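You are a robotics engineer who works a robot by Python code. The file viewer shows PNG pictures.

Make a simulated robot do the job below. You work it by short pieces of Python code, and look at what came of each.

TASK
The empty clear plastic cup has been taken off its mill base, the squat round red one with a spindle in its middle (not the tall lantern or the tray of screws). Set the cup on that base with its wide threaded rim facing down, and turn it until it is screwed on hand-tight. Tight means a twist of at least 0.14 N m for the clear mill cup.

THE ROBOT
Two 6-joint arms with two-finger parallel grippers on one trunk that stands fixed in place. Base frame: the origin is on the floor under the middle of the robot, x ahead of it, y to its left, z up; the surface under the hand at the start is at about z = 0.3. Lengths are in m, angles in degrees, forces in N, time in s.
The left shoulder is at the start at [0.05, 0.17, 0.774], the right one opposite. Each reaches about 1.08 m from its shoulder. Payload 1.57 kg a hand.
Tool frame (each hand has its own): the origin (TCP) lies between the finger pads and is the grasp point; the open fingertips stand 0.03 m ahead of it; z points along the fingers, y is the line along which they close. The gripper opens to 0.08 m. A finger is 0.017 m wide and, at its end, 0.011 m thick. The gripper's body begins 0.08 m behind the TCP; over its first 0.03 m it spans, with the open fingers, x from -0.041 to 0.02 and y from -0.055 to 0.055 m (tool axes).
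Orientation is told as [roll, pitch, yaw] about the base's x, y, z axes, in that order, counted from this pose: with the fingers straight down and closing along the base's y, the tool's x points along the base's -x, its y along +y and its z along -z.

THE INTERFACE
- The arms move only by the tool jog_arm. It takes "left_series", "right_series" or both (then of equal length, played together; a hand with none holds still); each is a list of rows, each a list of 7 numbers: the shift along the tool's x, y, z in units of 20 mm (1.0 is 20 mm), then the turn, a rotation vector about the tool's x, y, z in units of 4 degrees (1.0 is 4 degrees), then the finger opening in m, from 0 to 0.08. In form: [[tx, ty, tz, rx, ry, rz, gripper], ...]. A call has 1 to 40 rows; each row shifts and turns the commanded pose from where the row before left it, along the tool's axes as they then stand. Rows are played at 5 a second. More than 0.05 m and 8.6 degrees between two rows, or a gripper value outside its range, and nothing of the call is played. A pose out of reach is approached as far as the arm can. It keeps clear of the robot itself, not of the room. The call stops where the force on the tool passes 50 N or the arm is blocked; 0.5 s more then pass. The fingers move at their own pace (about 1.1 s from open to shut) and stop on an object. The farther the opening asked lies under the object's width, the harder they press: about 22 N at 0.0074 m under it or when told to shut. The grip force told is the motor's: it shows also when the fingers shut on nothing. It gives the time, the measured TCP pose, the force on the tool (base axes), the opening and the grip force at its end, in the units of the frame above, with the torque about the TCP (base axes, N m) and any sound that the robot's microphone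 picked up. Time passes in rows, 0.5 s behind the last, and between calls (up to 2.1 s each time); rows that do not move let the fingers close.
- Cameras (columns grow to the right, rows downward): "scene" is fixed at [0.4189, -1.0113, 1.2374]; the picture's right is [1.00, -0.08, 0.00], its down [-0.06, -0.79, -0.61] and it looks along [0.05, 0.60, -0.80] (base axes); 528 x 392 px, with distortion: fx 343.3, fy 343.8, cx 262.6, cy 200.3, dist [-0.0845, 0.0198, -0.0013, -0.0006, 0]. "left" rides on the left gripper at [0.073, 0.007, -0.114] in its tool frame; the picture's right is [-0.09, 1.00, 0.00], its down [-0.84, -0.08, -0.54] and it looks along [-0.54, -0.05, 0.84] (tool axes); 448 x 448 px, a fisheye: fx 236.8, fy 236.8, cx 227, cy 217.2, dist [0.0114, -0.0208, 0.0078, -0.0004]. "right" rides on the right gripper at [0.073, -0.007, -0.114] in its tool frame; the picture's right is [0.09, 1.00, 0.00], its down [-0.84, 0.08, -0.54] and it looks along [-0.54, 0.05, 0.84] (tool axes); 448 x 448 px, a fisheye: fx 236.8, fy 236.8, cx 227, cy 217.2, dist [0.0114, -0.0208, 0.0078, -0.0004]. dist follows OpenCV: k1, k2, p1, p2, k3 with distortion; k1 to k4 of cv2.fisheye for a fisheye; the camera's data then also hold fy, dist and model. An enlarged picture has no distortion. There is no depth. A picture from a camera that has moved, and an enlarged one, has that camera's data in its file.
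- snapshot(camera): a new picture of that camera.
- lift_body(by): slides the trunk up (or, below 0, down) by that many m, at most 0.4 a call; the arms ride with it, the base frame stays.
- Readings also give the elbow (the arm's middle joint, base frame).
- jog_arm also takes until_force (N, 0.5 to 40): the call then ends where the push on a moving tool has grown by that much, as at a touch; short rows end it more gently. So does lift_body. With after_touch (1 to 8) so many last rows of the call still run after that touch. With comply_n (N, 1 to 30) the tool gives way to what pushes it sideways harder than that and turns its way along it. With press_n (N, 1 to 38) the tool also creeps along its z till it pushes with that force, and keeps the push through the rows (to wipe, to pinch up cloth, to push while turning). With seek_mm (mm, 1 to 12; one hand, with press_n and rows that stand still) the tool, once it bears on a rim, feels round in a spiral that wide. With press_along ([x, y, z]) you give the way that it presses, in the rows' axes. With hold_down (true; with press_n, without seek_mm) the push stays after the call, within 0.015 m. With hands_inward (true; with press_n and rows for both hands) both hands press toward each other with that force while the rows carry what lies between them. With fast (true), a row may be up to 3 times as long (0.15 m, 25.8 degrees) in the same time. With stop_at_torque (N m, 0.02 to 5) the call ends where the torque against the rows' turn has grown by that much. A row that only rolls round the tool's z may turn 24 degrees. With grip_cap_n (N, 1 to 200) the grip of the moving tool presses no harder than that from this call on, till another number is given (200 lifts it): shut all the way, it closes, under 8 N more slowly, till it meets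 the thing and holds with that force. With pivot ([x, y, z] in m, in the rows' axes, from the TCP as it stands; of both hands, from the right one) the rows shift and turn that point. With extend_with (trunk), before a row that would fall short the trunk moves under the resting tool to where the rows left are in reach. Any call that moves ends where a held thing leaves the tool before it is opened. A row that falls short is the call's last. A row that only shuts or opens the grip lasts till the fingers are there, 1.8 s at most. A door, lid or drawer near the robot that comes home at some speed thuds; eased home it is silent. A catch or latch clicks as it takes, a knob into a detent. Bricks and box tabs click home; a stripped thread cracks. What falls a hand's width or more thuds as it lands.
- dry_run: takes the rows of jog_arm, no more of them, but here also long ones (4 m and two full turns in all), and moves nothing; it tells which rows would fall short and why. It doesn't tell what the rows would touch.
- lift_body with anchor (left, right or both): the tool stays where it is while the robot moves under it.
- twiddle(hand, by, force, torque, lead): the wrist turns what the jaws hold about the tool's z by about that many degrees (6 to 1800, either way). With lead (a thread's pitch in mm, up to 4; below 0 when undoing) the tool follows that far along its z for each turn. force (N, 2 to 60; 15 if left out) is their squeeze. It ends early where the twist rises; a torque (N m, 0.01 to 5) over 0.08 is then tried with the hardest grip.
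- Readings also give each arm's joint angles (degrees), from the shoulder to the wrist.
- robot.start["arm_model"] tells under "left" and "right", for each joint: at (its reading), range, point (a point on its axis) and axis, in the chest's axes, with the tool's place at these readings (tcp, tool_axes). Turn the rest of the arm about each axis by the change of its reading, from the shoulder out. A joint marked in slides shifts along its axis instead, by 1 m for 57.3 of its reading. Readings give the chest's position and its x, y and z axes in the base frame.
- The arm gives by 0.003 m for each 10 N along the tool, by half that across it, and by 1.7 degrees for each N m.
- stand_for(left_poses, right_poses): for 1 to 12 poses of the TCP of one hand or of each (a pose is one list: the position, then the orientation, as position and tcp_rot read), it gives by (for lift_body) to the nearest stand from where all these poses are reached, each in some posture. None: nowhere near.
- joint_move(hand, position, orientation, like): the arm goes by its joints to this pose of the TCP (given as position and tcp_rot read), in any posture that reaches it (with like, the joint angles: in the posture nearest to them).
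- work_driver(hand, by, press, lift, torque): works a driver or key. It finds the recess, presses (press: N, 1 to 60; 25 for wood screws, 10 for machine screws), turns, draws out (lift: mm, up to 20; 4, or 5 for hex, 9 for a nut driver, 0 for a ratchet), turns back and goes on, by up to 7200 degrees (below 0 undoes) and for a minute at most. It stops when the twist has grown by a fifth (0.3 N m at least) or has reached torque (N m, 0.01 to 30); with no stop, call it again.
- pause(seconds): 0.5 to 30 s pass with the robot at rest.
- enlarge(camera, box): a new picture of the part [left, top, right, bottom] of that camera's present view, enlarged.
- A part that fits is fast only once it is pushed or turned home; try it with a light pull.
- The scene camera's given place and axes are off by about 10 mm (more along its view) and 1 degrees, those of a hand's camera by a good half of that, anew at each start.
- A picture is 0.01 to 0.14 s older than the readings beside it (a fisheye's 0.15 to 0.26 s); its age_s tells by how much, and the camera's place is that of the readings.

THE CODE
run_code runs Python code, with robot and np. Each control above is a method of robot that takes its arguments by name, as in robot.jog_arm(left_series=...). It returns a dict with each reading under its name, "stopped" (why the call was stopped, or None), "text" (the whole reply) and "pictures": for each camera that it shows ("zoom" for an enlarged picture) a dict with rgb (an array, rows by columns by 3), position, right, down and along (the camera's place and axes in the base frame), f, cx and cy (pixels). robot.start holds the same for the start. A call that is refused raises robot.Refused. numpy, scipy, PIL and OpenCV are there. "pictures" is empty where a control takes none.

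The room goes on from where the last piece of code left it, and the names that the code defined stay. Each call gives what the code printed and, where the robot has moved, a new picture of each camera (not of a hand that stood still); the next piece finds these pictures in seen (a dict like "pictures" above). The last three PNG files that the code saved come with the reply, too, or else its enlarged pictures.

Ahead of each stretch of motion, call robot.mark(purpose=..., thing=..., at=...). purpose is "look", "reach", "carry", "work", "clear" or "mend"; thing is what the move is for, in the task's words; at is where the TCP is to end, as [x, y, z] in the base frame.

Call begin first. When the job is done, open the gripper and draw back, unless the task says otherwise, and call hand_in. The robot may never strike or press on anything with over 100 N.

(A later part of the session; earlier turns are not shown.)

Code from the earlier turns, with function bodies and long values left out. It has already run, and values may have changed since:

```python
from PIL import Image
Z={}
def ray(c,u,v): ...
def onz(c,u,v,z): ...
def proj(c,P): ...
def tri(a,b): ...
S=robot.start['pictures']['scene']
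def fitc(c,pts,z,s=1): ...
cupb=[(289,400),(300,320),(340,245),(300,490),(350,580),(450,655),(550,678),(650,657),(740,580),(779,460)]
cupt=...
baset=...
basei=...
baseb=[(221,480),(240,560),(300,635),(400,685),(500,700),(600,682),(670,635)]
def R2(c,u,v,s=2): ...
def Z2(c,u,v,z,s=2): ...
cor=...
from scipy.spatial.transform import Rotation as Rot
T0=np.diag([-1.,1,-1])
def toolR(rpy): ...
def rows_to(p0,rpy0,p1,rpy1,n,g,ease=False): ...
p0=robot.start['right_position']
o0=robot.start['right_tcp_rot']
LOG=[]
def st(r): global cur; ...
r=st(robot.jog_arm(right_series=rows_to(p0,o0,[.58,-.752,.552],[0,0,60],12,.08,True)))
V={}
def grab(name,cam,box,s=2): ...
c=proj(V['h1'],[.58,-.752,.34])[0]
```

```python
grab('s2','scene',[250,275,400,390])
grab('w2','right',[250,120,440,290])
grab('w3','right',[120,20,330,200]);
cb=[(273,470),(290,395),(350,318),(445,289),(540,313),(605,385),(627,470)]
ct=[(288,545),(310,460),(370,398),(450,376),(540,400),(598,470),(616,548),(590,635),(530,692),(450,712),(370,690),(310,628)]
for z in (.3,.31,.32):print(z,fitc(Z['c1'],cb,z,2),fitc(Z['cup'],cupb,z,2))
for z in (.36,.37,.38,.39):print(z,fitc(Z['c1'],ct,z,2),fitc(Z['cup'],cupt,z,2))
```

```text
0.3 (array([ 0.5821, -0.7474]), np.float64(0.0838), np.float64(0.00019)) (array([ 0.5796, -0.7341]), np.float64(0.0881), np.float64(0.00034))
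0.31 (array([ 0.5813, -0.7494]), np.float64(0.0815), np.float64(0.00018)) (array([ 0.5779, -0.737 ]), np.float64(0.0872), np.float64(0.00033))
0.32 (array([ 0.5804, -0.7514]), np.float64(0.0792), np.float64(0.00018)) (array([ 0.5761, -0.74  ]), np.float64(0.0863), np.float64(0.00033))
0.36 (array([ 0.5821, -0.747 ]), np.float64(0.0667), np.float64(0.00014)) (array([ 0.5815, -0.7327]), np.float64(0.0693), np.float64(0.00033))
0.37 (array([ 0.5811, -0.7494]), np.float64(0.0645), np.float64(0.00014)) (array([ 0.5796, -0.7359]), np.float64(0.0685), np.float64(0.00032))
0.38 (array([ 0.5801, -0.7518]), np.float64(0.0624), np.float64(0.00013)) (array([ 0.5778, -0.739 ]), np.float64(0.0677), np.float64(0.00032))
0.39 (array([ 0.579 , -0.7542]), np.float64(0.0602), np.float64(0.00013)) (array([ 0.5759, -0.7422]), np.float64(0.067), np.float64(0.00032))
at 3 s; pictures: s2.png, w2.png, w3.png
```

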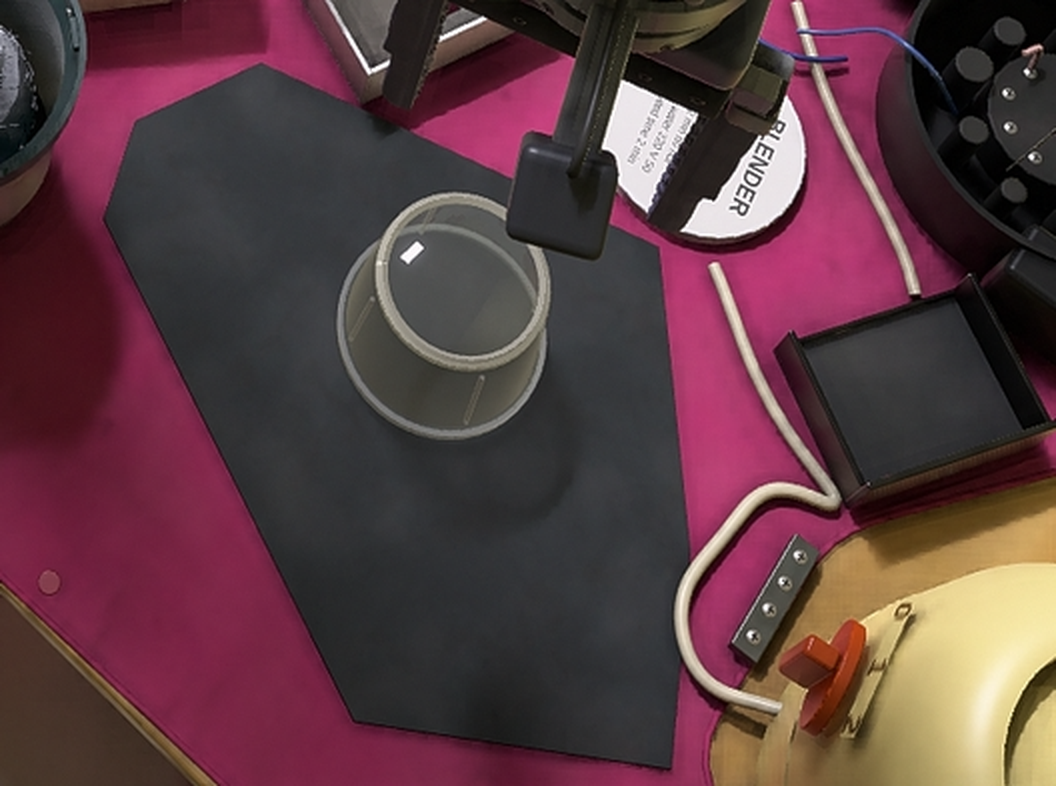

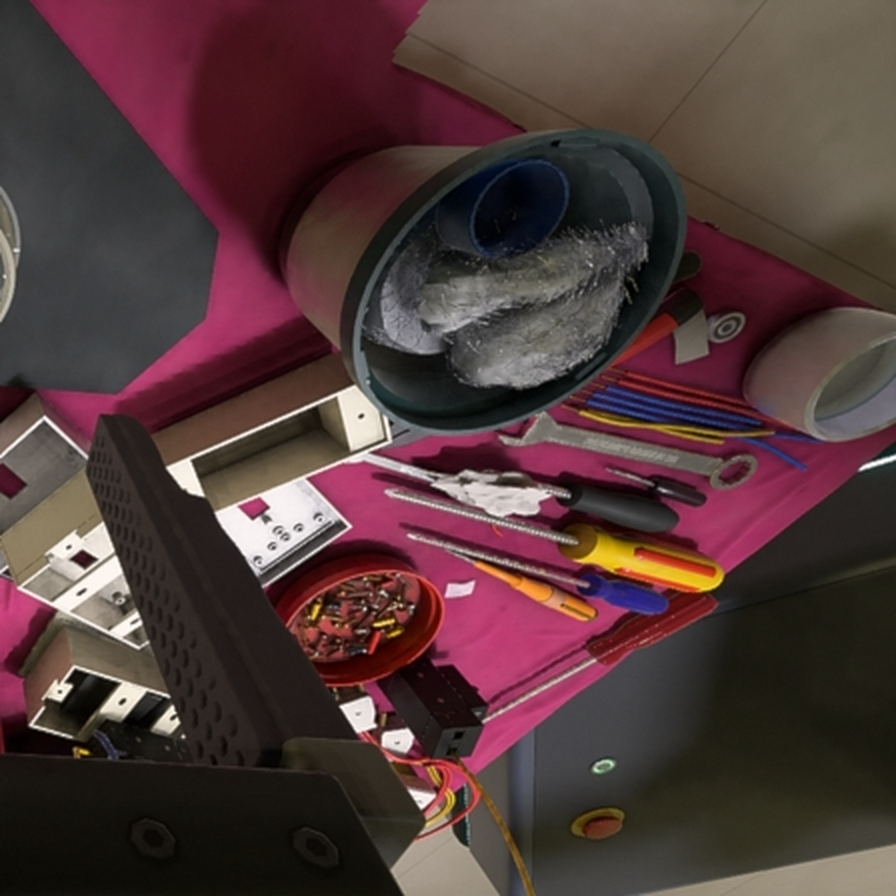

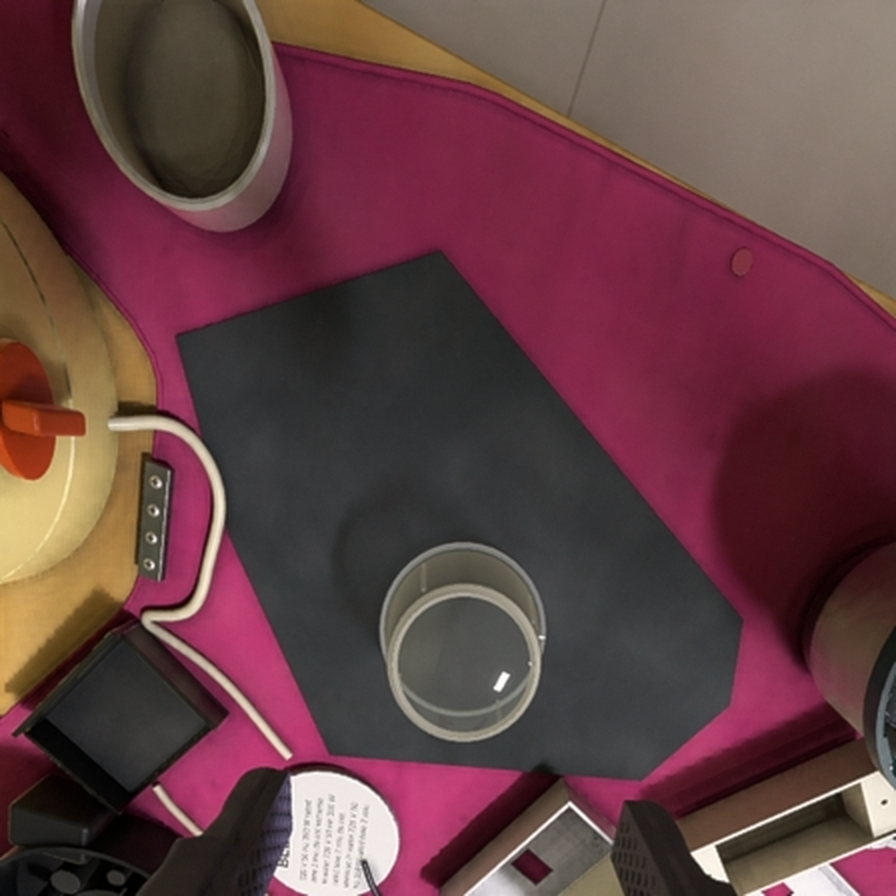

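```python
from scipy.optimize import least_squares
for n in ('r0','r1'):
    Z[n]['tcp']=np.array(p0);Z[n]['rpy']=np.array(o0)
SC={'a','b','s2','cup','base','mid'}
def corr(n,x):
    c=dict(Z[n]) if isinstance(n,str) else dict(n)
    if np.linalg.norm(np.array(c['position'])-S['position'])<1e-3:
        Rm=Rot.from_rotvec(x[0:3]).as_matrix();t=x[3:6]
    else:
        T=toolR(c['rpy']);Rm=Rot.from_rotvec(T@x[6:9]).as_matrix();t=T@x[9:12]
    for k in('right','down','along'):c[k]=Rm@np.array(c[k])
    c['position']=np.array(c['position'])+t
    return c
def pj(c,P,s=2):
    P=np.atleast_2d(P)-c['position'];d=P@c['along']
    u=P@c['right']/d*c['f']+c['cx'];v=P@c['down']/d*c['f']+c['cy']
    return np.stack([(u+.5)*s-.5,(v+.5)*s-.5],1)
F=[ [('a',663,382),('r1',194,572),('r0',646,256)],
 [('a',351,372),('r1',268,349),('w2',727,326)],
 [('a',335,173),('r1',469,337),('w2',734,470)],
 [('a',656,105),('r1',418,574),('w2',460,590)],
 [('a',352,497),('r1',168,341)],[('a',174,328),('r1',374,172)],
 [('a',1018,398),('r0',538,537)],[('a',552,688),('r0',371,113)],
 [('r0',549,395),('w2',361,415),('w3',884,802),('w1',808,480)],
 [('a',865,494),('r0',397,538)],
 [('s2',261,63),('w3',642,779),('w2',116,393),('c1',833,795)],
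 [('s2',135,122),('w3',729,706),('w2',207,317)],
 [('s2',104,217),('w3',742,623),('w2',218,233)],
 [('s2',354,721),('w3',441,251)],[('s2',671,769),('w3',176,336)],
 [('s2',659,246),('w3',329,754),('c1',164,740)],
 [('s2',49,581),('w3',741,261)],
 [('s2',800,556),('w3',149,564)],[('s2',753,637),('w3',156,482)],
 [('s2',714,264),('w3',290,757),('c1',82,746)],
 [('s2',370,74),('c1',677,843)],
]
# circles: list of (obs lists) sharing centre
CIR={'cupb':[('cup',cupb),('c1',cb)],'cupt':[('cup',cupt),('c1',ct)]}
KN=[]  # known points (name,u,v,P,sigma_m)
def tp(n,v): return Z[n]['tcp']+toolR(Z[n]['rpy'])@np.array(v)
KN.append(('s2',399,107,tp('s2',[0,.0455,.03]),.003))
KN.append(('s2',666,231,tp('s2',[0,-.0455,.03]),.003))
KN.append(('a',192,494,np.array(p0)+toolR(o0)@np.array([0,-.0455,.03]),.004))
def solve(verbose=True):
    P0=[tri(R2(Z[f[0][0]],*f[0][1:]),R2(Z[f[1][0]],*f[1][1:]))[0] for f in F]
    x0=np.r_[np.zeros(12),.582,-.748,.305,.042,.37,.033,np.ravel(P0)]
    def res(x):
        C={}
        def g(n):
            if n not in C:C[n]=corr(n,x)
            return C[n]
        out=[x[0:3]/np.radians(1),x[3:6]/.012,x[6:9]/np.radians(.6),x[9:12]/.005]
        P=x[18:].reshape(-1,3)
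        for f,p in zip(F,P):
            for n,u,v in f:
                sg=max(1.5,2*Z[n]['f']*(.0006 if n in SC else .002))
                out.append((pj(g(n),p)[0]-[u,v])/sg)
        for k,(z,r) in dict(cupb=x[14:16],cupt=x[16:18]).items():
            for n,pts in CIR[k]:
                out.append([(np.linalg.norm(Z2(g(n),u,v,z)[:2]-x[12:14])-r)/.0008 for u,v in pts])
        for n,u,v,p,s in KN:
            o,d=R2(g(n),u,v);out.append(np.cross(p-o,d)/s)
        return np.concatenate([np.ravel(o) for o in out])
    s=least_squares(res,x0,x_scale=.01,loss='soft_l1')
    x=s.x;cov=np.linalg.inv(s.jac.T@s.jac);sd=np.sqrt(np.diag(cov))
    print('cost',s.cost,len(s.fun));print('scene',np.degrees(x[:3]).round(2),x[3:6].round(4));print('hand',np.degrees(x[6:9]).round(2),x[9:12].round(4),sd[9:12].round(4))
    print('cup',x[12:18].round(4),sd[12:18].round(4))
    if verbose:print(x[18:].reshape(-1,3).round(4))
    return x
X=solve()
for z in (.36,.365,.37,.375,.38): print(z,fitc(corr('base',X),baset,z,2),fitc(corr('base',X),basei,z,2))
for z in (.295,.3,.305): print(z,fitc(corr('base',X),baseb,z,2))
T=toolR(Z['w1']['rpy'])
for u,v in [(250,453),(283,452),(583,481),(612,485)]:
    print(T.T@(Z2(corr('w1',X),u,v,Z['w1']['tcp'][2]-.03)-Z['w1']['tcp']))
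```

```text
cost 13.629611857385862 170
scene [-0.61 -0.7   0.98] [-0.0001  0.0053 -0.0164]
hand [-0.36  0.04 -0.19] [-0.0011  0.     -0.0188] [0.0027 0.0024 0.0062]
cup [ 0.5807 -0.7448  0.3133  0.0425  0.3776  0.0334] [0.002  0.0025 0.007  0.0005 0.0067 0.0004]
[[ 0.3493 -0.545   0.3238]
 [ 0.2067 -0.528   0.3144]
 [ 0.1895 -0.42    0.3151]
 [ 0.3445 -0.3859  0.3115]
 [ 0.2099 -0.5835  0.3028]
 [ 0.1194 -0.4934  0.302 ]
 [ 0.5054 -0.5767  0.3539]
 [ 0.3011 -0.674   0.2999]
 [ 0.4106 -0.5834  0.3532]
 [ 0.4354 -0.648   0.4214]
 [ 0.5196 -0.6268  0.3108]
 [ 0.4631 -0.6497  0.3105]
 [ 0.4474 -0.6894  0.3084]
 [ 0.528  -0.8819  0.309 ]
 [ 0.6413 -0.9042  0.3092]
 [ 0.6745 -0.7183  0.3181]
 [ 0.4183 -0.8283  0.3091]
 [ 0.7037 -0.8379  0.3179]
 [ 0.6798 -0.8641  0.3161]
 [ 0.6993 -0.7232  0.3068]
 [ 0.5617 -0.647   0.3424]]
0.36 (array([ 0.7314, -0.4144]), np.float64(0.0973), np.float64(0.00038)) (array([ 0.7323, -0.4132]), np.float64(0.0771), np.float64(0.00017))
0.365 (array([ 0.7296, -0.4179]), np.float64(0.0967), np.float64(0.00038)) (array([ 0.7305, -0.4166]), np.float64(0.0767), np.float64(0.00017))
0.37 (array([ 0.7278, -0.4213]), np.float64(0.0962), np.float64(0.00038)) (array([ 0.7287, -0.42  ]), np.float64(0.0763), np.float64(0.00017))
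0.375 (array([ 0.7259, -0.4247]), np.float64(0.0956), np.float64(0.00038)) (array([ 0.7269, -0.4235]), np.float64(0.0758), np.float64(0.00017))
0.38 (array([ 0.7241, -0.4282]), np.float64(0.095), np.float64(0.00038)) (array([ 0.725 , -0.4269]), np.float64(0.0754), np.float64(0.00017))
0.295 (array([ 0.7301, -0.4158]), np.float64(0.1005), np.float64(0.00057))
0.3 (array([ 0.7285, -0.419 ]), np.float64(0.1), np.float64(0.00056))
0.305 (array([ 0.7268, -0.4222]), np.float64(0.0995), np.float64(0.00056))
[-8.60958490e-05 -5.15592178e-02  3.00008620e-02]
[ 0.0010924  -0.0422313   0.02999469]
[0.00015491 0.0447535  0.0299996 ]
[-0.00031836  0.05355732  0.03000208]
at 3 s; pictures: none, as the robot has not moved
```

```python
for dz in (.002,.005,.01,.03):
    print(dz,robot.dry_run(right_series=[[0,0,dz/.02,0,0,0,.08]])['text'])
print(robot.dry_run(right_series=[[0,0,.1,0,0,0,.08]]*20)['text'])
print(robot.stand_for(right_poses=[[.581,-.746,.38,0,0,60]])['text'])
print(robot.stand_for(right_poses=[[.728,-.42,.44,0,0,150]])['text'])
```

```text
0.002 every row is in reach
0.005 right hand would fall short: row 1 (row 1: the arm can't take that pose from this posture; short by 0.004 m and 0.0 degrees; no clear posture reaches the last pose from here; with extend_with the robot looks for a place from which the rows are in reach)
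0.01 right hand would fall short: row 1 (row 1: the arm can't take that pose from this posture; short by 0.009 m and 0.0 degrees; no clear posture reaches the last pose from here; with extend_with the robot looks for a place from which the rows are in reach)
0.03 right hand would fall short: row 1 (row 1: the arm can't take that pose from this posture; short by 0.029 m and 0.0 degrees; no clear posture reaches the last pose from here; with extend_with the robot looks for a place from which the rows are in reach)
right hand would fall short: row 2, 4, 6, 8, 10, 12, 14, 16, 18, 20 (row 2: the arm can't take that pose from this posture; short by 0.003 m and 0.0 degrees; no clear posture reaches the last pose from here; with extend_with the robot looks for a place from which the rows are in reach)
by: None
by: None
at 3 s; pictures: scene
```

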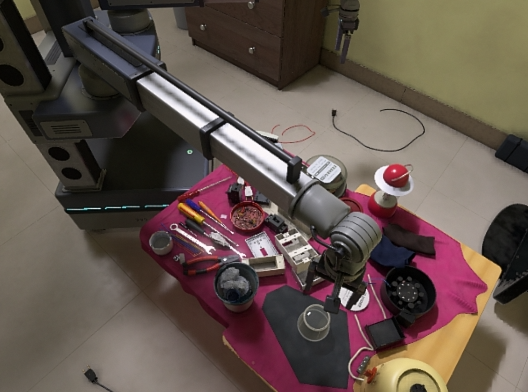

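```python
r=st(robot.lift_body(by=-.12));print(r['text'])
V['h2']=robot.snapshot(camera='right')['pictures']['right']
grab('c2','right',[140,90,320,270])
grab('w4','right',[70,20,390,320])
grab('s3','scene',[280,270,360,350]);
```

```text
None t 5.0 p [0.5817, -0.7524, 0.4319] rot [0.0, -0.3, 59.9] F [-0.5, -0.3, 0.0] T [0.01, 0.02, 0.0] open 0.0802 grip 0.0 q [47.7, 0.0, 11.7, 10.6, 0.3, -90.0, -107.6]
time: 5.0
left_position: [0.7923, 0.1699, 0.4319]
left_tcp_rot: [0.0, 0.1, 0.0]
left_wrist_force: [0.3, 0.0, 0.3]
left_ft_torque: [0.02, -0.02, 0.02]
left_opening: 0.0802
left_grip_force: 0.0
left_joint angles: [0.0, 0.0, 8.9, 10.7, 0.0, -90.0, 0.0]
left_elbow: [0.6928, 0.1695, 0.6552]
right_position: [0.5817, -0.7524, 0.4319]
right_tcp_rot: [0.0, -0.3, 59.9]
right_wrist_force: [-0.5, -0.3, 0.0]
right_ft_torque: [0.01, 0.02, 0.0]
right_opening: 0.0802
right_grip_force: 0.0
right_joint angles: [47.7, 0.0, 11.7, 10.6, 0.3, -90.0, -107.6]
right_elbow: [0.5133, -0.6816, 0.655]
trunk travel left (down, up): [-0.159, 0.811]
chest position: [0.001, -0.0013, 0.6533]
chest axes: [[1.0, 0.0, -0.0006], [0.0, 1.0, 0.0008], [0.0006, -0.0008, 1.0]]
at 5 s; pictures: scene, right, left, c2.png, w4.png, s3.png
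```

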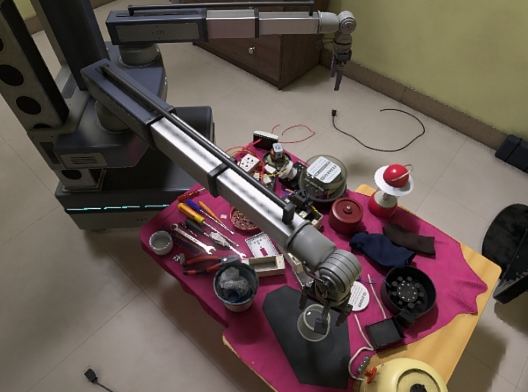

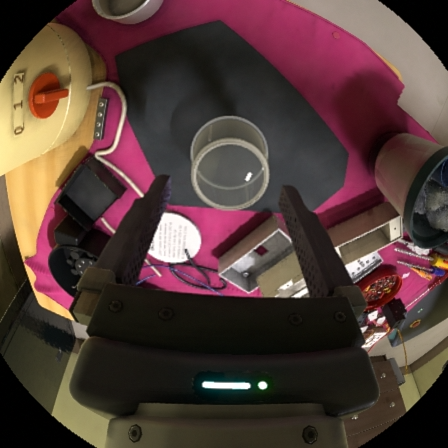

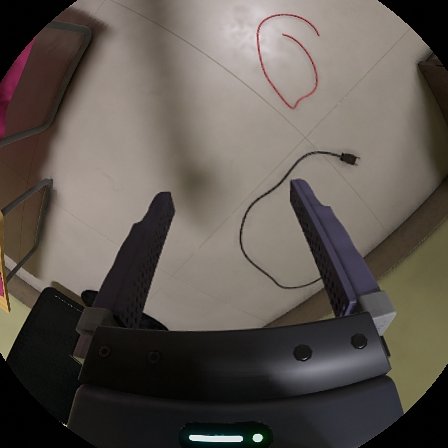

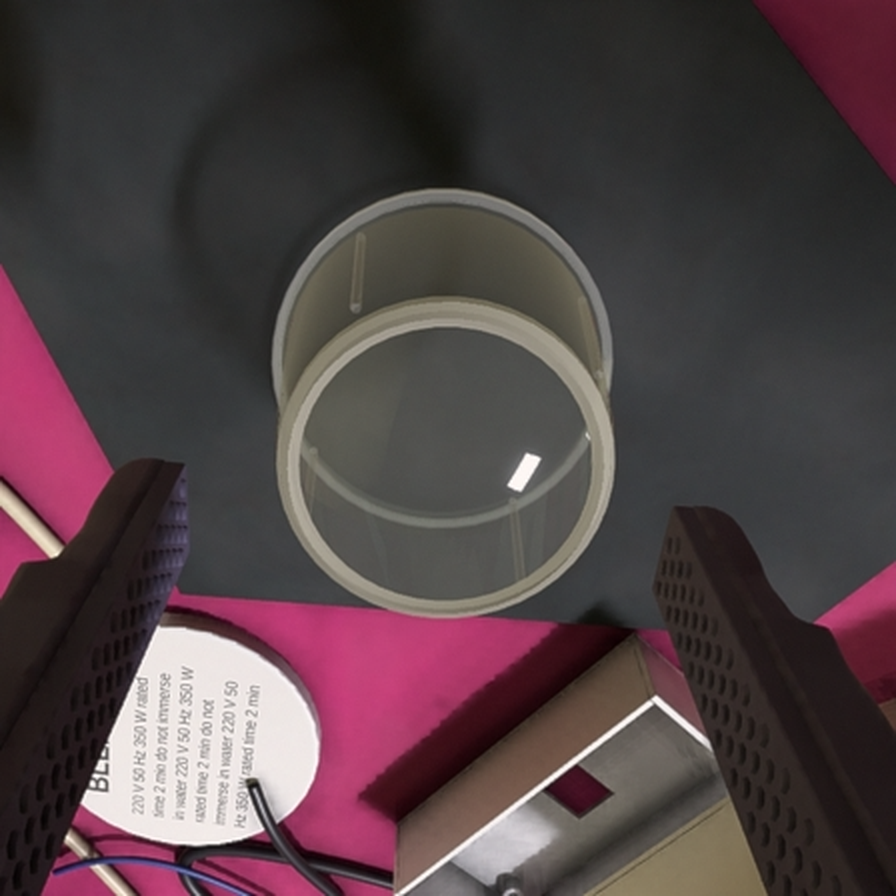

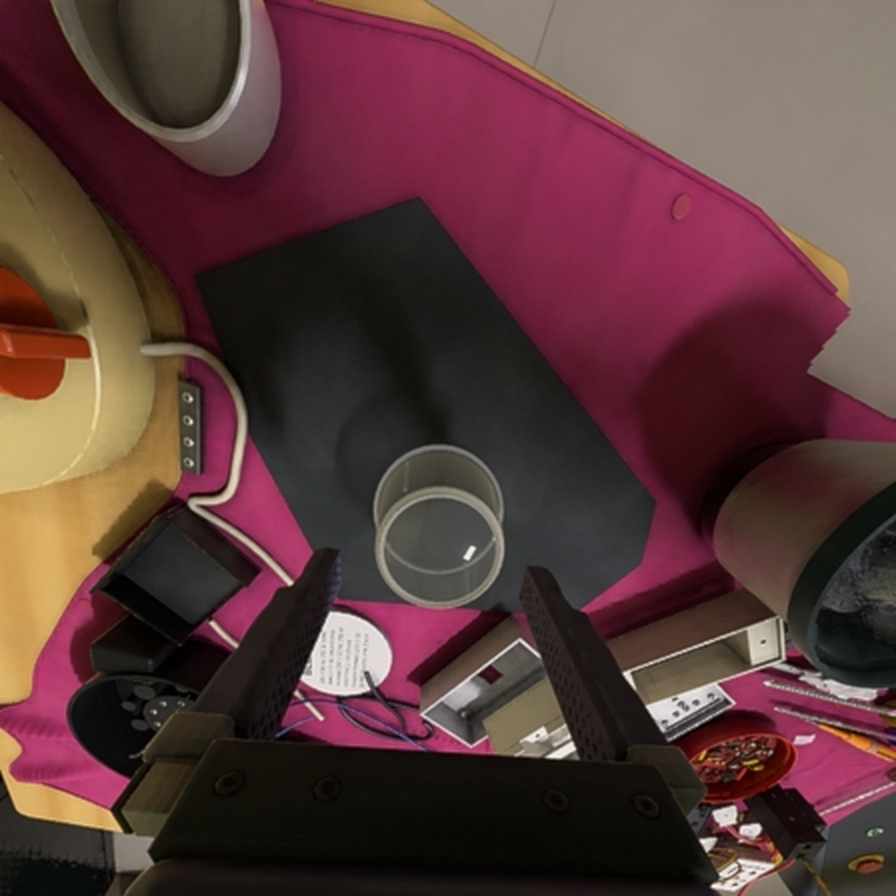

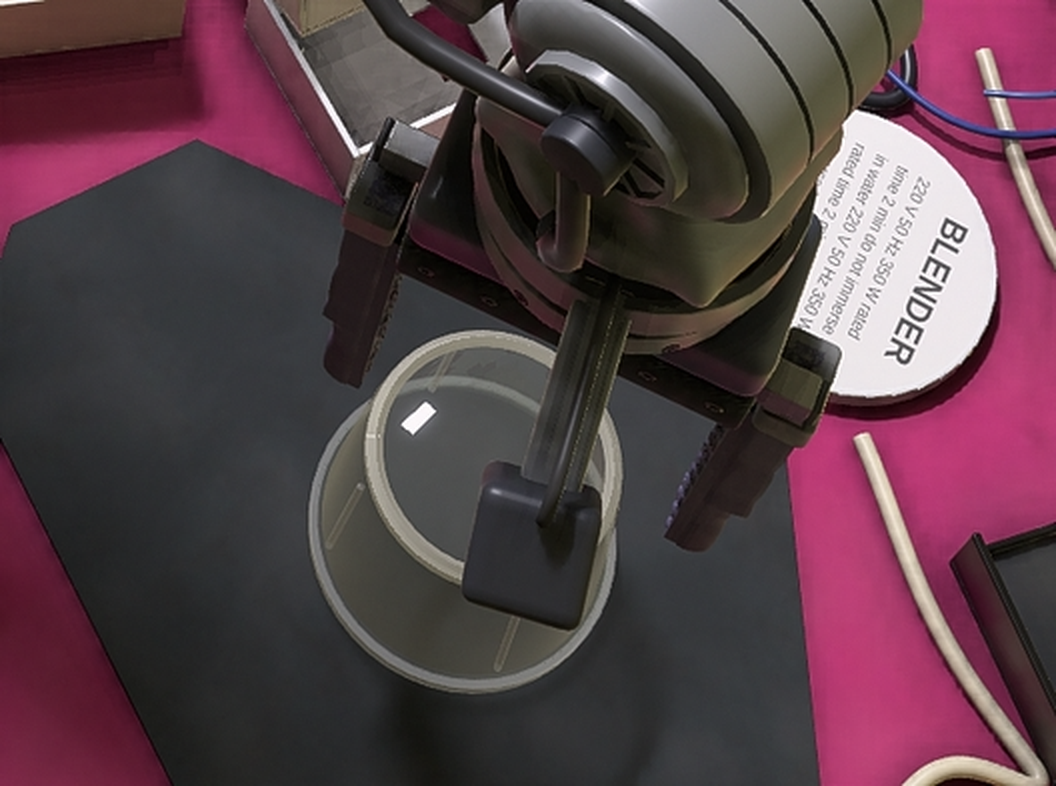

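```python
cb2=[(272,365),(290,285),(350,215),(440,188),(530,211),(592,280),(613,365)]
ct2=[(277,460),(298,385),(360,322),(445,298),(535,320),(595,385),(616,460),(592,540),(530,597),(445,618),(365,597),(300,537)]
CIR['cupb'].append(('c2',cb2));CIR['cupt'].append(('c2',ct2))
F[13].append(('w4',418,197));F[14].append(('w4',196,273));F[12].append(('w4',656,501));F[11].append(('w4',643,562));F[16].append(('w4',681,207));F[17].append(('w4',189,462));F[18].append(('w4',188,398));F[8].append(('w4',764,641));F[20].append(('c2',657,699));F[3].append(('w4',804,740))
F[10].append(('s3',196,140))
KN.append(('c2',186,504,tp('c2',[0,-.040,.03]),.001))
KN.append(('c2',665,545,tp('c2',[0,.040,.03]),.001))
KN.append(('s3',343,381,tp('s3',[.006,.0455,.03]),.002))
KN.append(('s3',688,546,tp('s3',[.006,-.0455,.03]),.002))
SC.add('s3')
X=solve()
T=toolR(Z['c2']['rpy'])
for u,v in [(186,504),(665,545)]:
    print(T.T@(Z2(corr('c2',X),u,v,Z['c2']['tcp'][2]-.03)-Z['c2']['tcp']))
for z in (.36,.365,.37,.375):
    c=fitc(corr('c2',X),ct2,z,2);print(z,c,T.T@(np.r_[c[0],z]-Z['c2']['tcp']))
for z in (.3,.305,.31,.315):
    c=fitc(corr('c2',X),cb2,z,2);print(z,c,T.T@(np.r_[c[0],z]-Z['c2']['tcp']))
```

```text
cost 21.93033809574724 223
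scene [-0.76 -0.38  1.05] [ 0.0052  0.0073 -0.0264]
hand [-0.46  0.21 -0.21] [-0.0017 -0.0007 -0.0077] [0.0013 0.0008 0.0025]
cup [ 0.5805 -0.7455  0.3038  0.0424  0.3682  0.0333] [0.0009 0.0012 0.0033 0.0003 0.0029 0.0002]
[[ 0.349  -0.5449  0.3119]
 [ 0.2062 -0.5283  0.3036]
 [ 0.1889 -0.4201  0.3042]
 [ 0.344  -0.3861  0.3003]
 [ 0.2093 -0.5836  0.2916]
 [ 0.1188 -0.4937  0.2916]
 [ 0.5055 -0.5766  0.3415]
 [ 0.3006 -0.674   0.2881]
 [ 0.4101 -0.5835  0.3418]
 [ 0.4357 -0.6478  0.4092]
 [ 0.5194 -0.6269  0.299 ]
 [ 0.4628 -0.6508  0.3009]
 [ 0.4472 -0.6903  0.2983]
 [ 0.5281 -0.8823  0.2992]
 [ 0.6409 -0.9045  0.2994]
 [ 0.674  -0.7189  0.3076]
 [ 0.4183 -0.8288  0.2988]
 [ 0.7033 -0.8382  0.3073]
 [ 0.6795 -0.8643  0.3061]
 [ 0.6986 -0.7238  0.2965]
 [ 0.5612 -0.6486  0.3341]]
[-0.00041374 -0.03960403  0.03000258]
[-0.00050844  0.04042513  0.03000307]
0.36 (array([ 0.5817, -0.7421]), np.float64(0.0696), np.float64(0.00025)) [-0.00853447  0.00516556  0.07194567]
0.365 (array([ 0.5809, -0.7441]), np.float64(0.0678), np.float64(0.00024)) [-0.00642917  0.00485466  0.06693458]
0.37 (array([ 0.5802, -0.7461]), np.float64(0.066), np.float64(0.00023)) [-0.00437402  0.00445724  0.06192375]
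0.375 (array([ 0.5794, -0.7481]), np.float64(0.0642), np.float64(0.00023)) [-0.00226871  0.00414634  0.05691266]
0.3 (array([ 0.5811, -0.7438]), np.float64(0.0864), np.float64(0.00023)) [-0.00644867  0.00483208  0.13193557]
0.305 (array([ 0.5805, -0.7453]), np.float64(0.0847), np.float64(0.00023)) [-0.00487624  0.00459891  0.12692727]
0.31 (array([ 0.58  , -0.7468]), np.float64(0.083), np.float64(0.00022)) [-0.00335396  0.00427922  0.12191923]
0.315 (array([ 0.5794, -0.7482]), np.float64(0.0813), np.float64(0.00022)) [-0.00186804  0.00409619  0.11691138]
at 5 s; pictures: none, as the robot has not moved
```

```python
def here(): return np.array(cur['right_position']),np.array(cur['right_tcp_rot'])
robot.mark(purpose='reach',thing='clear plastic mill cup',at=[.5805,-.7455,.379])
r=st(robot.jog_arm(right_series=[[-.005/.02/4,.0045/.02/4,.024/.02/4,0,0,0,.08]]*4));print(r['text'])
grab('c3','right',[140,110,320,290]);
```

```text
None t 5.2 p [0.5817, -0.7524, 0.4319] rot [0.0, -0.3, 59.8] F [0.4, 0.4, -0.2] T [-0.02, -0.03, -0.01] open 0.0802 grip 0.2 q [47.8, 0.0, 11.7, 10.6, 0.3, -90.0, -107.6]
time: 5.2
left_position: [0.7923, 0.1698, 0.4318]
left_tcp_rot: [0.0, 0.1, 0.0]
left_wrist_force: [-0.1, 0.2, -0.3]
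left_ft_torque: [-0.01, 0.02, -0.01]
left_opening: 0.0802
left_grip_force: 0.0
left_joint angles: [0.0, 0.0, 8.9, 10.7, 0.0, -90.0, 0.0]
left_elbow: [0.6928, 0.1695, 0.6552]
right_position: [0.5817, -0.7524, 0.4319]
right_tcp_rot: [0.0, -0.3, 59.8]
right_wrist_force: [0.4, 0.4, -0.2]
right_ft_torque: [-0.02, -0.03, -0.01]
right_opening: 0.0802
right_grip_force: 0.2
right_joint angles: [47.8, 0.0, 11.7, 10.6, 0.3, -90.0, -107.6]
right_elbow: [0.5133, -0.6816, 0.655]
right hand out of reach, approached as far as the arm can: row 1 (row 1: the arm can't take that pose from this posture; short by 0.006 m and 0.0 degrees)
right joints allow a turn about the tool's z of: [280.0, -60.0]
trunk travel left (down, up): [-0.159, 0.811]
chest position: [0.001, -0.0013, 0.6533]
chest axes: [[1.0, 0.0, -0.0007], [0.0, 1.0, 0.0008], [0.0007, -0.0008, 1.0]]
at 5 s; pictures: scene, c3.png
```

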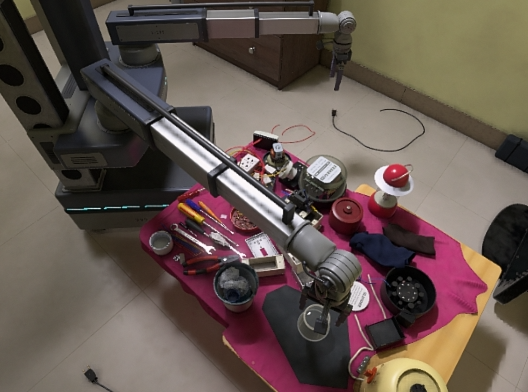

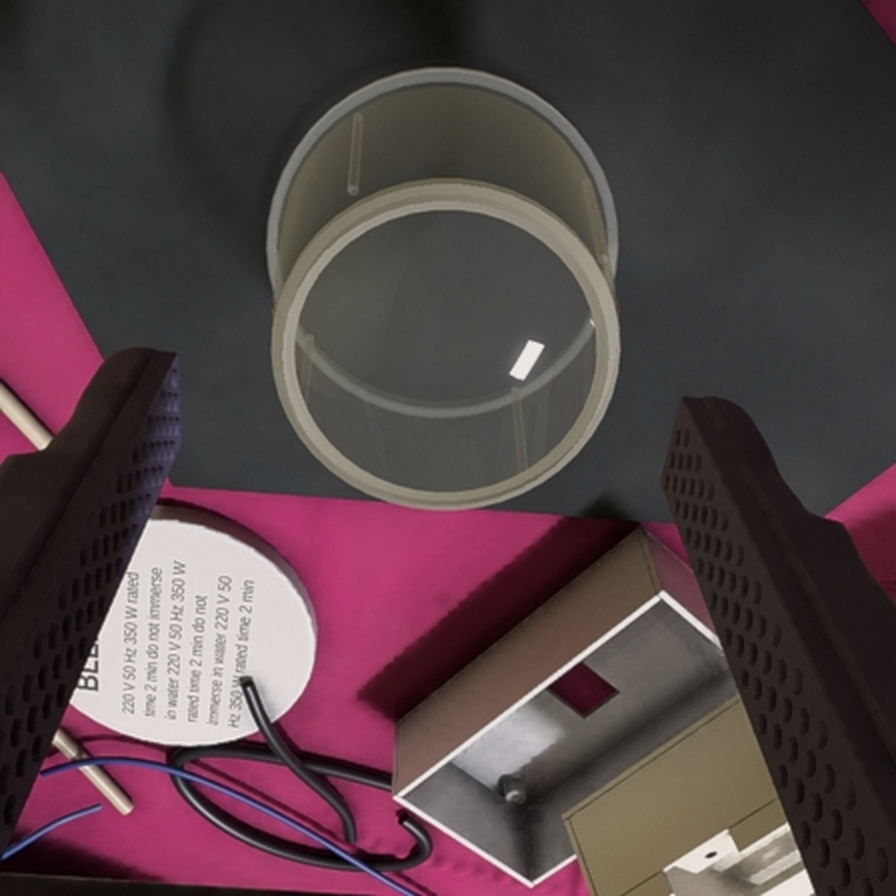

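```python
r=st(robot.jog_arm(right_series=[[-.005/.02/2,.0045/.02/2,0,0,0,0,.08]]*2))
if np.linalg.norm(here()[0][:2]-[.5805,-.7455])<.003:
    r=st(robot.lift_body(by=-.053,until_force=4));print(r['text'])
grab('c3','right',[130,120,330,320]);grab('s4','scene',[280,280,360,360]);
```

```text
None t 6.0 p [0.5801, -0.7458, 0.4316] rot [-0.1, -0.3, 59.8] F [-0.1, 0.2, -0.2] T [0.01, -0.02, -0.01] open 0.0802 grip 0.1 q [47.6, 0.0, 11.5, 10.4, 0.3, -90.0, -107.4]
None t 9.8 p [0.5793, -0.7484, 0.3794] rot [0.0, -0.3, 59.8] F [-0.4, -0.2, 0.0] T [-0.01, 0.0, 0.04] open 0.0802 grip 0.0 q [47.6, 0.0, 11.5, 10.4, 0.3, -90.0, -107.4]
time: 9.8
left_position: [0.7938, 0.1701, 0.3799]
left_tcp_rot: [0.0, 0.1, 0.0]
left_wrist_force: [0.3, -1.0, 0.0]
left_ft_torque: [-0.01, 0.03, -0.01]
left_opening: 0.0802
left_grip_force: 0.2
left_joint angles: [0.0, 0.0, 8.9, 10.7, 0.0, -90.0, 0.0]
left_elbow: [0.6957, 0.1728, 0.6027]
right_position: [0.5793, -0.7484, 0.3794]
right_tcp_rot: [0.0, -0.3, 59.8]
right_wrist_force: [-0.4, -0.2, 0.0]
right_ft_torque: [-0.01, 0.0, 0.04]
right_opening: 0.0802
right_grip_force: 0.0
right_joint angles: [47.6, 0.0, 11.5, 10.4, 0.3, -90.0, -107.4]
right_elbow: [0.5125, -0.6736, 0.6002]
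trunk travel left (down, up): [-0.106, 0.864]
chest position: [0.002, -0.0001, 0.6006]
chest axes: [[1.0, 0.0, -0.0007], [0.0, 1.0, 0.0008], [0.0007, -0.0008, 1.0]]
at 10 s; pictures: scene, right, left, c3.png, s4.png
```

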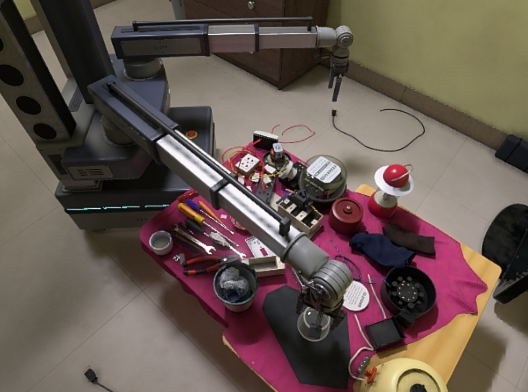

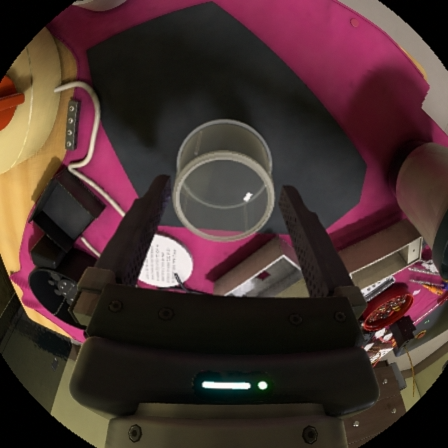

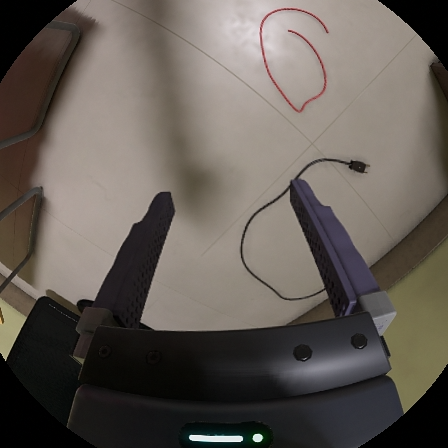

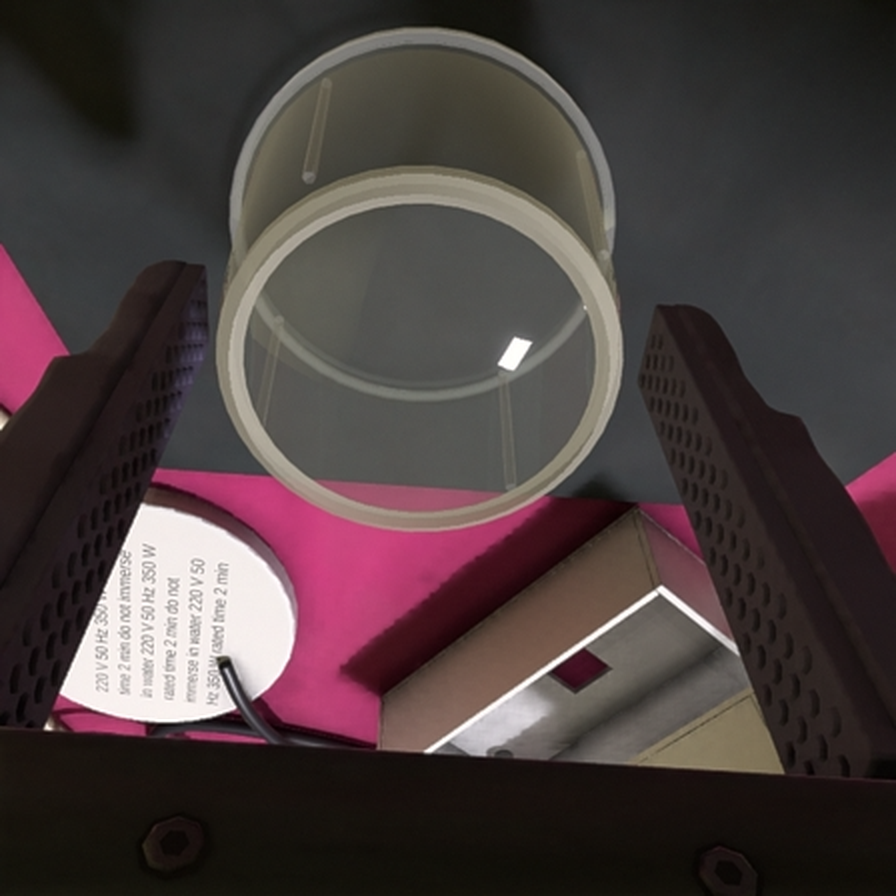

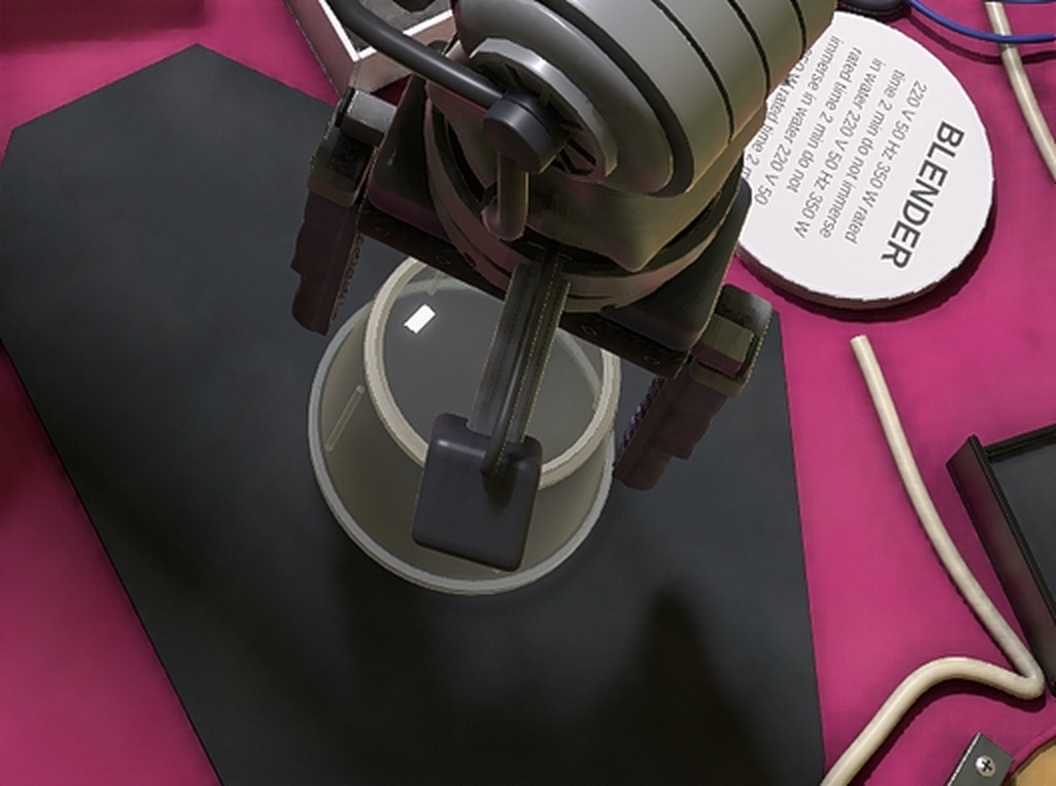

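```python
cb3=[(229,225),(250,135),(320,60),(425,27),(530,55),(595,130),(617,225)]
ct3=[(216,350),(240,268),(315,195),(422,165),(530,195),(600,270),(623,360),(597,440),(520,507),(420,531),(320,508),(243,440)]
T=toolR(Z['c3']['rpy'])
for z in (.362,.365,.368,.371):
    c=fitc(corr('c3',X),ct3,z,2);print(z,c,T.T@(np.r_[c[0],z]-Z['c3']['tcp']))
for z in (.3,.304,.308):
    c=fitc(corr('c3',X),cb3,z,2);print(z,c,T.T@(np.r_[c[0],z]-Z['c3']['tcp']))
grab('c4','right',[170,110,280,220]);
```

```text
0.362 (array([ 0.5815, -0.7438]), np.float64(0.0686), np.float64(0.00029)) [-0.00499113  0.00041249  0.01742637]
0.365 (array([ 0.5808, -0.7453]), np.float64(0.0671), np.float64(0.00028)) [-0.00335834  0.00026295  0.01441778]
0.368 (array([ 0.5801, -0.7468]), np.float64(0.0656), np.float64(0.00028)) [-0.00172554  0.00011341  0.01140919]
0.371 (array([ 0.5794, -0.7483]), np.float64(0.0641), np.float64(0.00027)) [-9.27455044e-05 -3.61254855e-05  8.40060077e-03]
0.3 (array([ 0.5808, -0.7438]), np.float64(0.0865), np.float64(0.00036)) [-0.00431439  0.00101748  0.07942368]
0.304 (array([ 0.5802, -0.7452]), np.float64(0.0847), np.float64(0.00036)) [-0.00282356  0.00083182  0.07541582]
0.308 (array([ 0.5795, -0.7466]), np.float64(0.083), np.float64(0.00035)) [-0.00128243  0.00073258  0.07140769]
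at 10 s; pictures: c4.png
```

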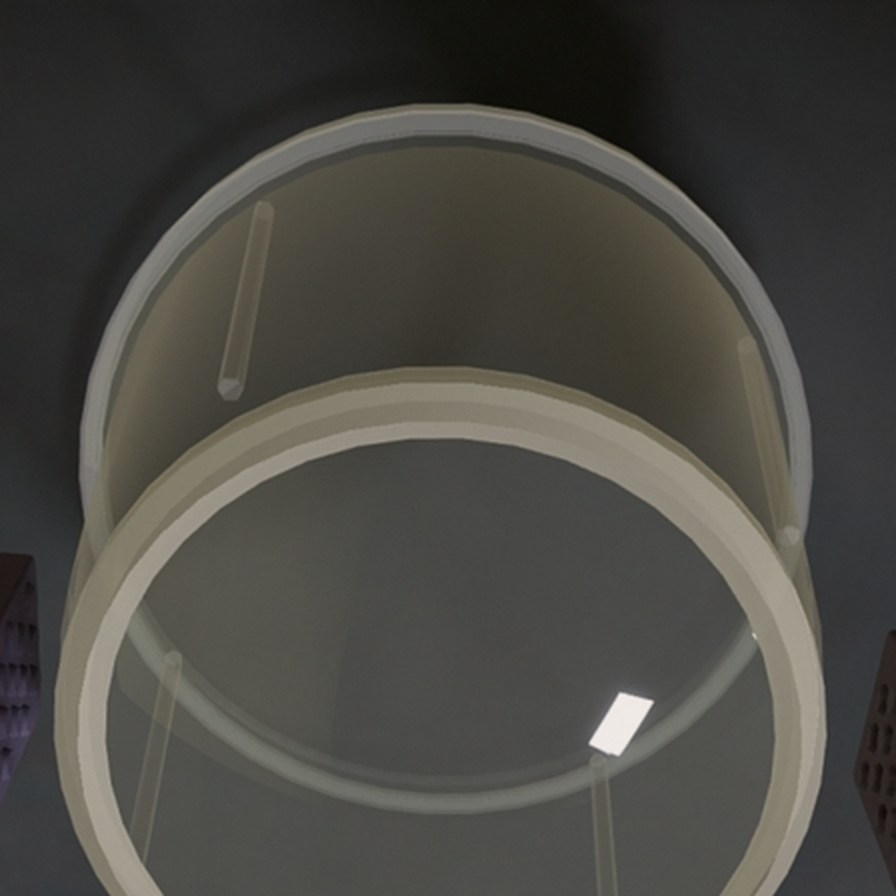

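```python
G=0.0
r=st(robot.jog_arm(right_series=[[-.1,0,0,0,0,0,.076],[0,0,0,0,0,0,.055],[0,0,0,0,0,0,.055]]));print(r['text'])
G=.055
grab('c5','right',[130,120,330,320]);
```

```text
None t 10.7 p [0.5788, -0.7461, 0.3791] rot [0.0, -0.3, 59.8] F [-0.2, -1.1, 0.8] T [-0.02, 0.01, 0.01] open 0.0692 grip 22.0 q [47.4, 0.0, 11.5, 10.4, 0.2, -90.0, -107.3]
time: 10.7
left_position: [0.7937, 0.17, 0.3801]
left_tcp_rot: [0.0, 0.1, 0.0]
left_wrist_force: [0.3, -0.4, 0.0]
left_mean force: [0.29, 0.13, -0.45]
left_ft_torque: [0.0, 0.0, 0.02]
left_opening: 0.0802
left_grip_force: 0.1
left_joint angles: [0.0, 0.0, 8.9, 10.7, 0.0, -90.0, 0.0]
left_elbow: [0.6957, 0.1728, 0.6027]
right_position: [0.5788, -0.7461, 0.3791]
right_tcp_rot: [0.0, -0.3, 59.8]
right_wrist_force: [-0.2, -1.1, 0.8]
right_mean force: [0.63, -0.57, 0.82]
right_ft_torque: [-0.02, 0.01, 0.01]
right_opening: 0.0692
right_grip_force: 22.0
right_joint angles: [47.4, 0.0, 11.5, 10.4, 0.2, -90.0, -107.3]
right_elbow: [0.5096, -0.669, 0.6003]
right joints allow a turn about the tool's z of: [280.0, -60.0]
trunk travel left (down, up): [-0.106, 0.864]
chest position: [0.002, -0.0001, 0.6007]
chest axes: [[1.0, 0.0, -0.0006], [0.0, 1.0, 0.0008], [0.0006, -0.0008, 1.0]]
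at 11 s; pictures: scene, right, c5.png
```

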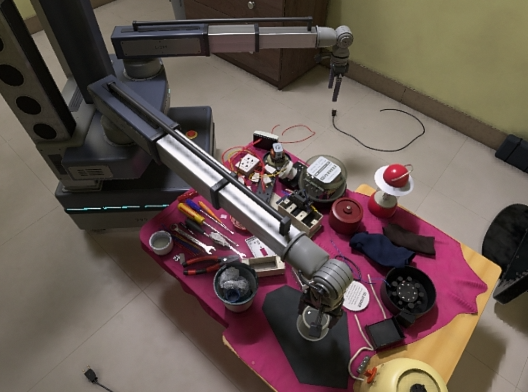

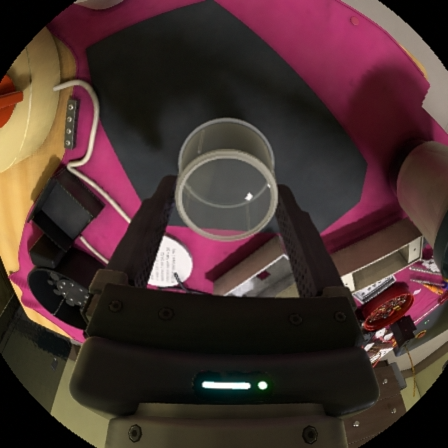

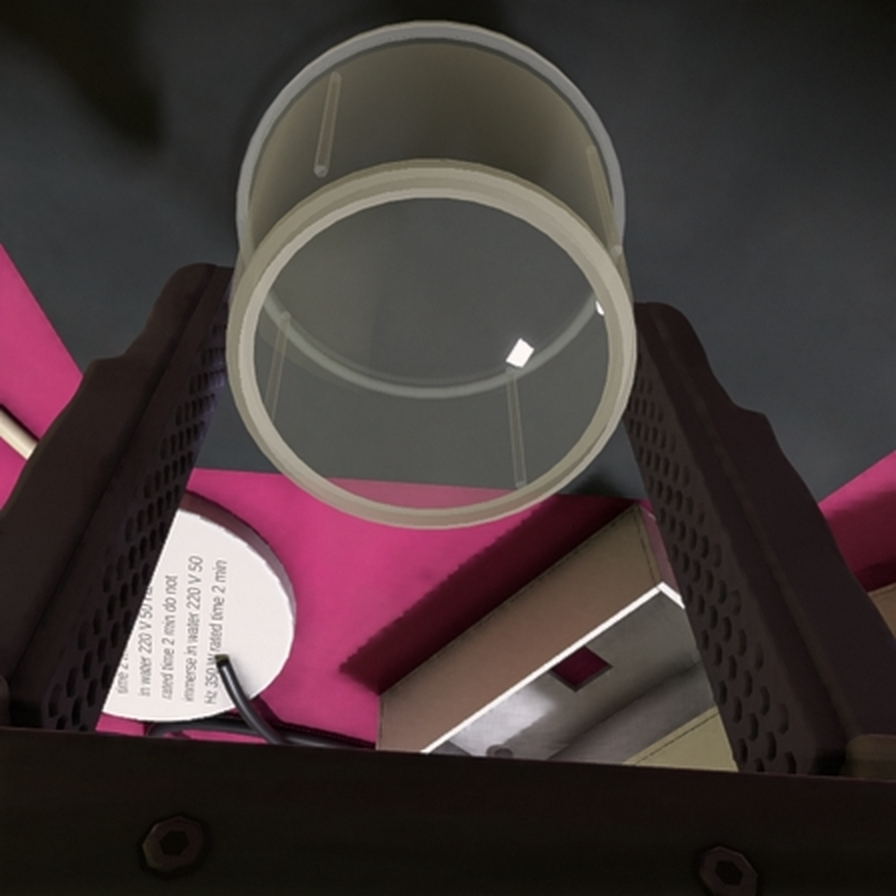

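```python
bb=fitc(corr('base',X),baseb,.3,2);print(bb)
for z in (.36,.365,.37,.375): print(z,fitc(corr('base',X),baset,z,2),fitc(corr('base',X),basei,z,2))
B=np.array(bb[0])
robot.mark(purpose='carry',thing='clear plastic mill cup',at=[float(B[0]),float(B[1]),.445])
r=st(robot.lift_body(by=.105))
if r['right_opening']>.06:
    p,o=here()
    rows=rows_to(p,o,[B[0],B[1],p[2]],[o[0],o[1],145],14,G,True)
    for w in rows: w[2]=0.0;w[3]=0.0;w[4]=0.0
    d=robot.dry_run(right_series=rows)['text'];print(d)
    if 'every row' in d:
        r=st(robot.jog_arm(right_series=rows));print(r['text'])
grab('d1','right',[130,90,330,290]);grab('s5','scene',[310,165,390,245]);
```

```text
(array([ 0.7237, -0.4272]), np.float64(0.0987), np.float64(0.00054))
0.36 (array([ 0.7264, -0.4233]), np.float64(0.0956), np.float64(0.0004)) (array([ 0.7274, -0.4221]), np.float64(0.0758), np.float64(0.00019))
0.365 (array([ 0.7247, -0.4268]), np.float64(0.0951), np.float64(0.0004)) (array([ 0.7256, -0.4255]), np.float64(0.0754), np.float64(0.00019))
0.37 (array([ 0.7229, -0.4302]), np.float64(0.0945), np.float64(0.0004)) (array([ 0.7238, -0.4289]), np.float64(0.0749), np.float64(0.00019))
0.375 (array([ 0.7211, -0.4336]), np.float64(0.094), np.float64(0.00039)) (array([ 0.722 , -0.4324]), np.float64(0.0745), np.float64(0.00019))
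None t 12.4 p [0.581, -0.746, 0.4841] rot [0.0, -0.3, 59.8] F [0.2, -0.9, -0.9] T [0.04, -0.01, -0.02] open 0.0692 grip 22.0 q [47.4, 0.0, 11.5, 10.4, 0.3, -90.0, -107.3]
every row is in reach
None t 15.6 p [0.7201, -0.4258, 0.484] rot [0.1, 0.0, 144.8] F [0.1, 0.2, -0.1] T [0.02, 0.0, -0.01] open 0.0692 grip 22.3 q [20.9, 0.0, 9.6, 8.6, -0.1, -90.1, -165.8]
time: 15.6
left_position: [0.7938, 0.1693, 0.4835]
left_tcp_rot: [0.0, 0.1, 0.0]
left_wrist_force: [-0.1, 0.0, -0.2]
left_ft_torque: [0.03, -0.01, 0.03]
left_opening: 0.0802
left_grip_force: 0.1
left_joint angles: [0.0, 0.0, 8.9, 10.7, 0.0, -90.0, 0.0]
left_elbow: [0.6941, 0.1706, 0.7063]
right_position: [0.7201, -0.4258, 0.484]
right_tcp_rot: [0.1, 0.0, 144.8]
right_wrist_force: [0.1, 0.2, -0.1]
right_ft_torque: [0.02, 0.0, -0.01]
right_opening: 0.0692
right_grip_force: 22.3
right_joint angles: [20.9, 0.0, 9.6, 8.6, -0.1, -90.1, -165.8]
right_elbow: [0.6292, -0.3909, 0.7075]
right joints allow a turn about the tool's z of: [330.0, 0.0]
trunk travel left (down, up): [-0.211, 0.759]
chest position: [0.0011, -0.0009, 0.705]
chest axes: [[1.0, -0.0001, -0.0009], [0.0001, 1.0, 0.0004], [0.0009, -0.0004, 1.0]]
at 16 s; pictures: scene, right, left, d1.png, s5.png
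```

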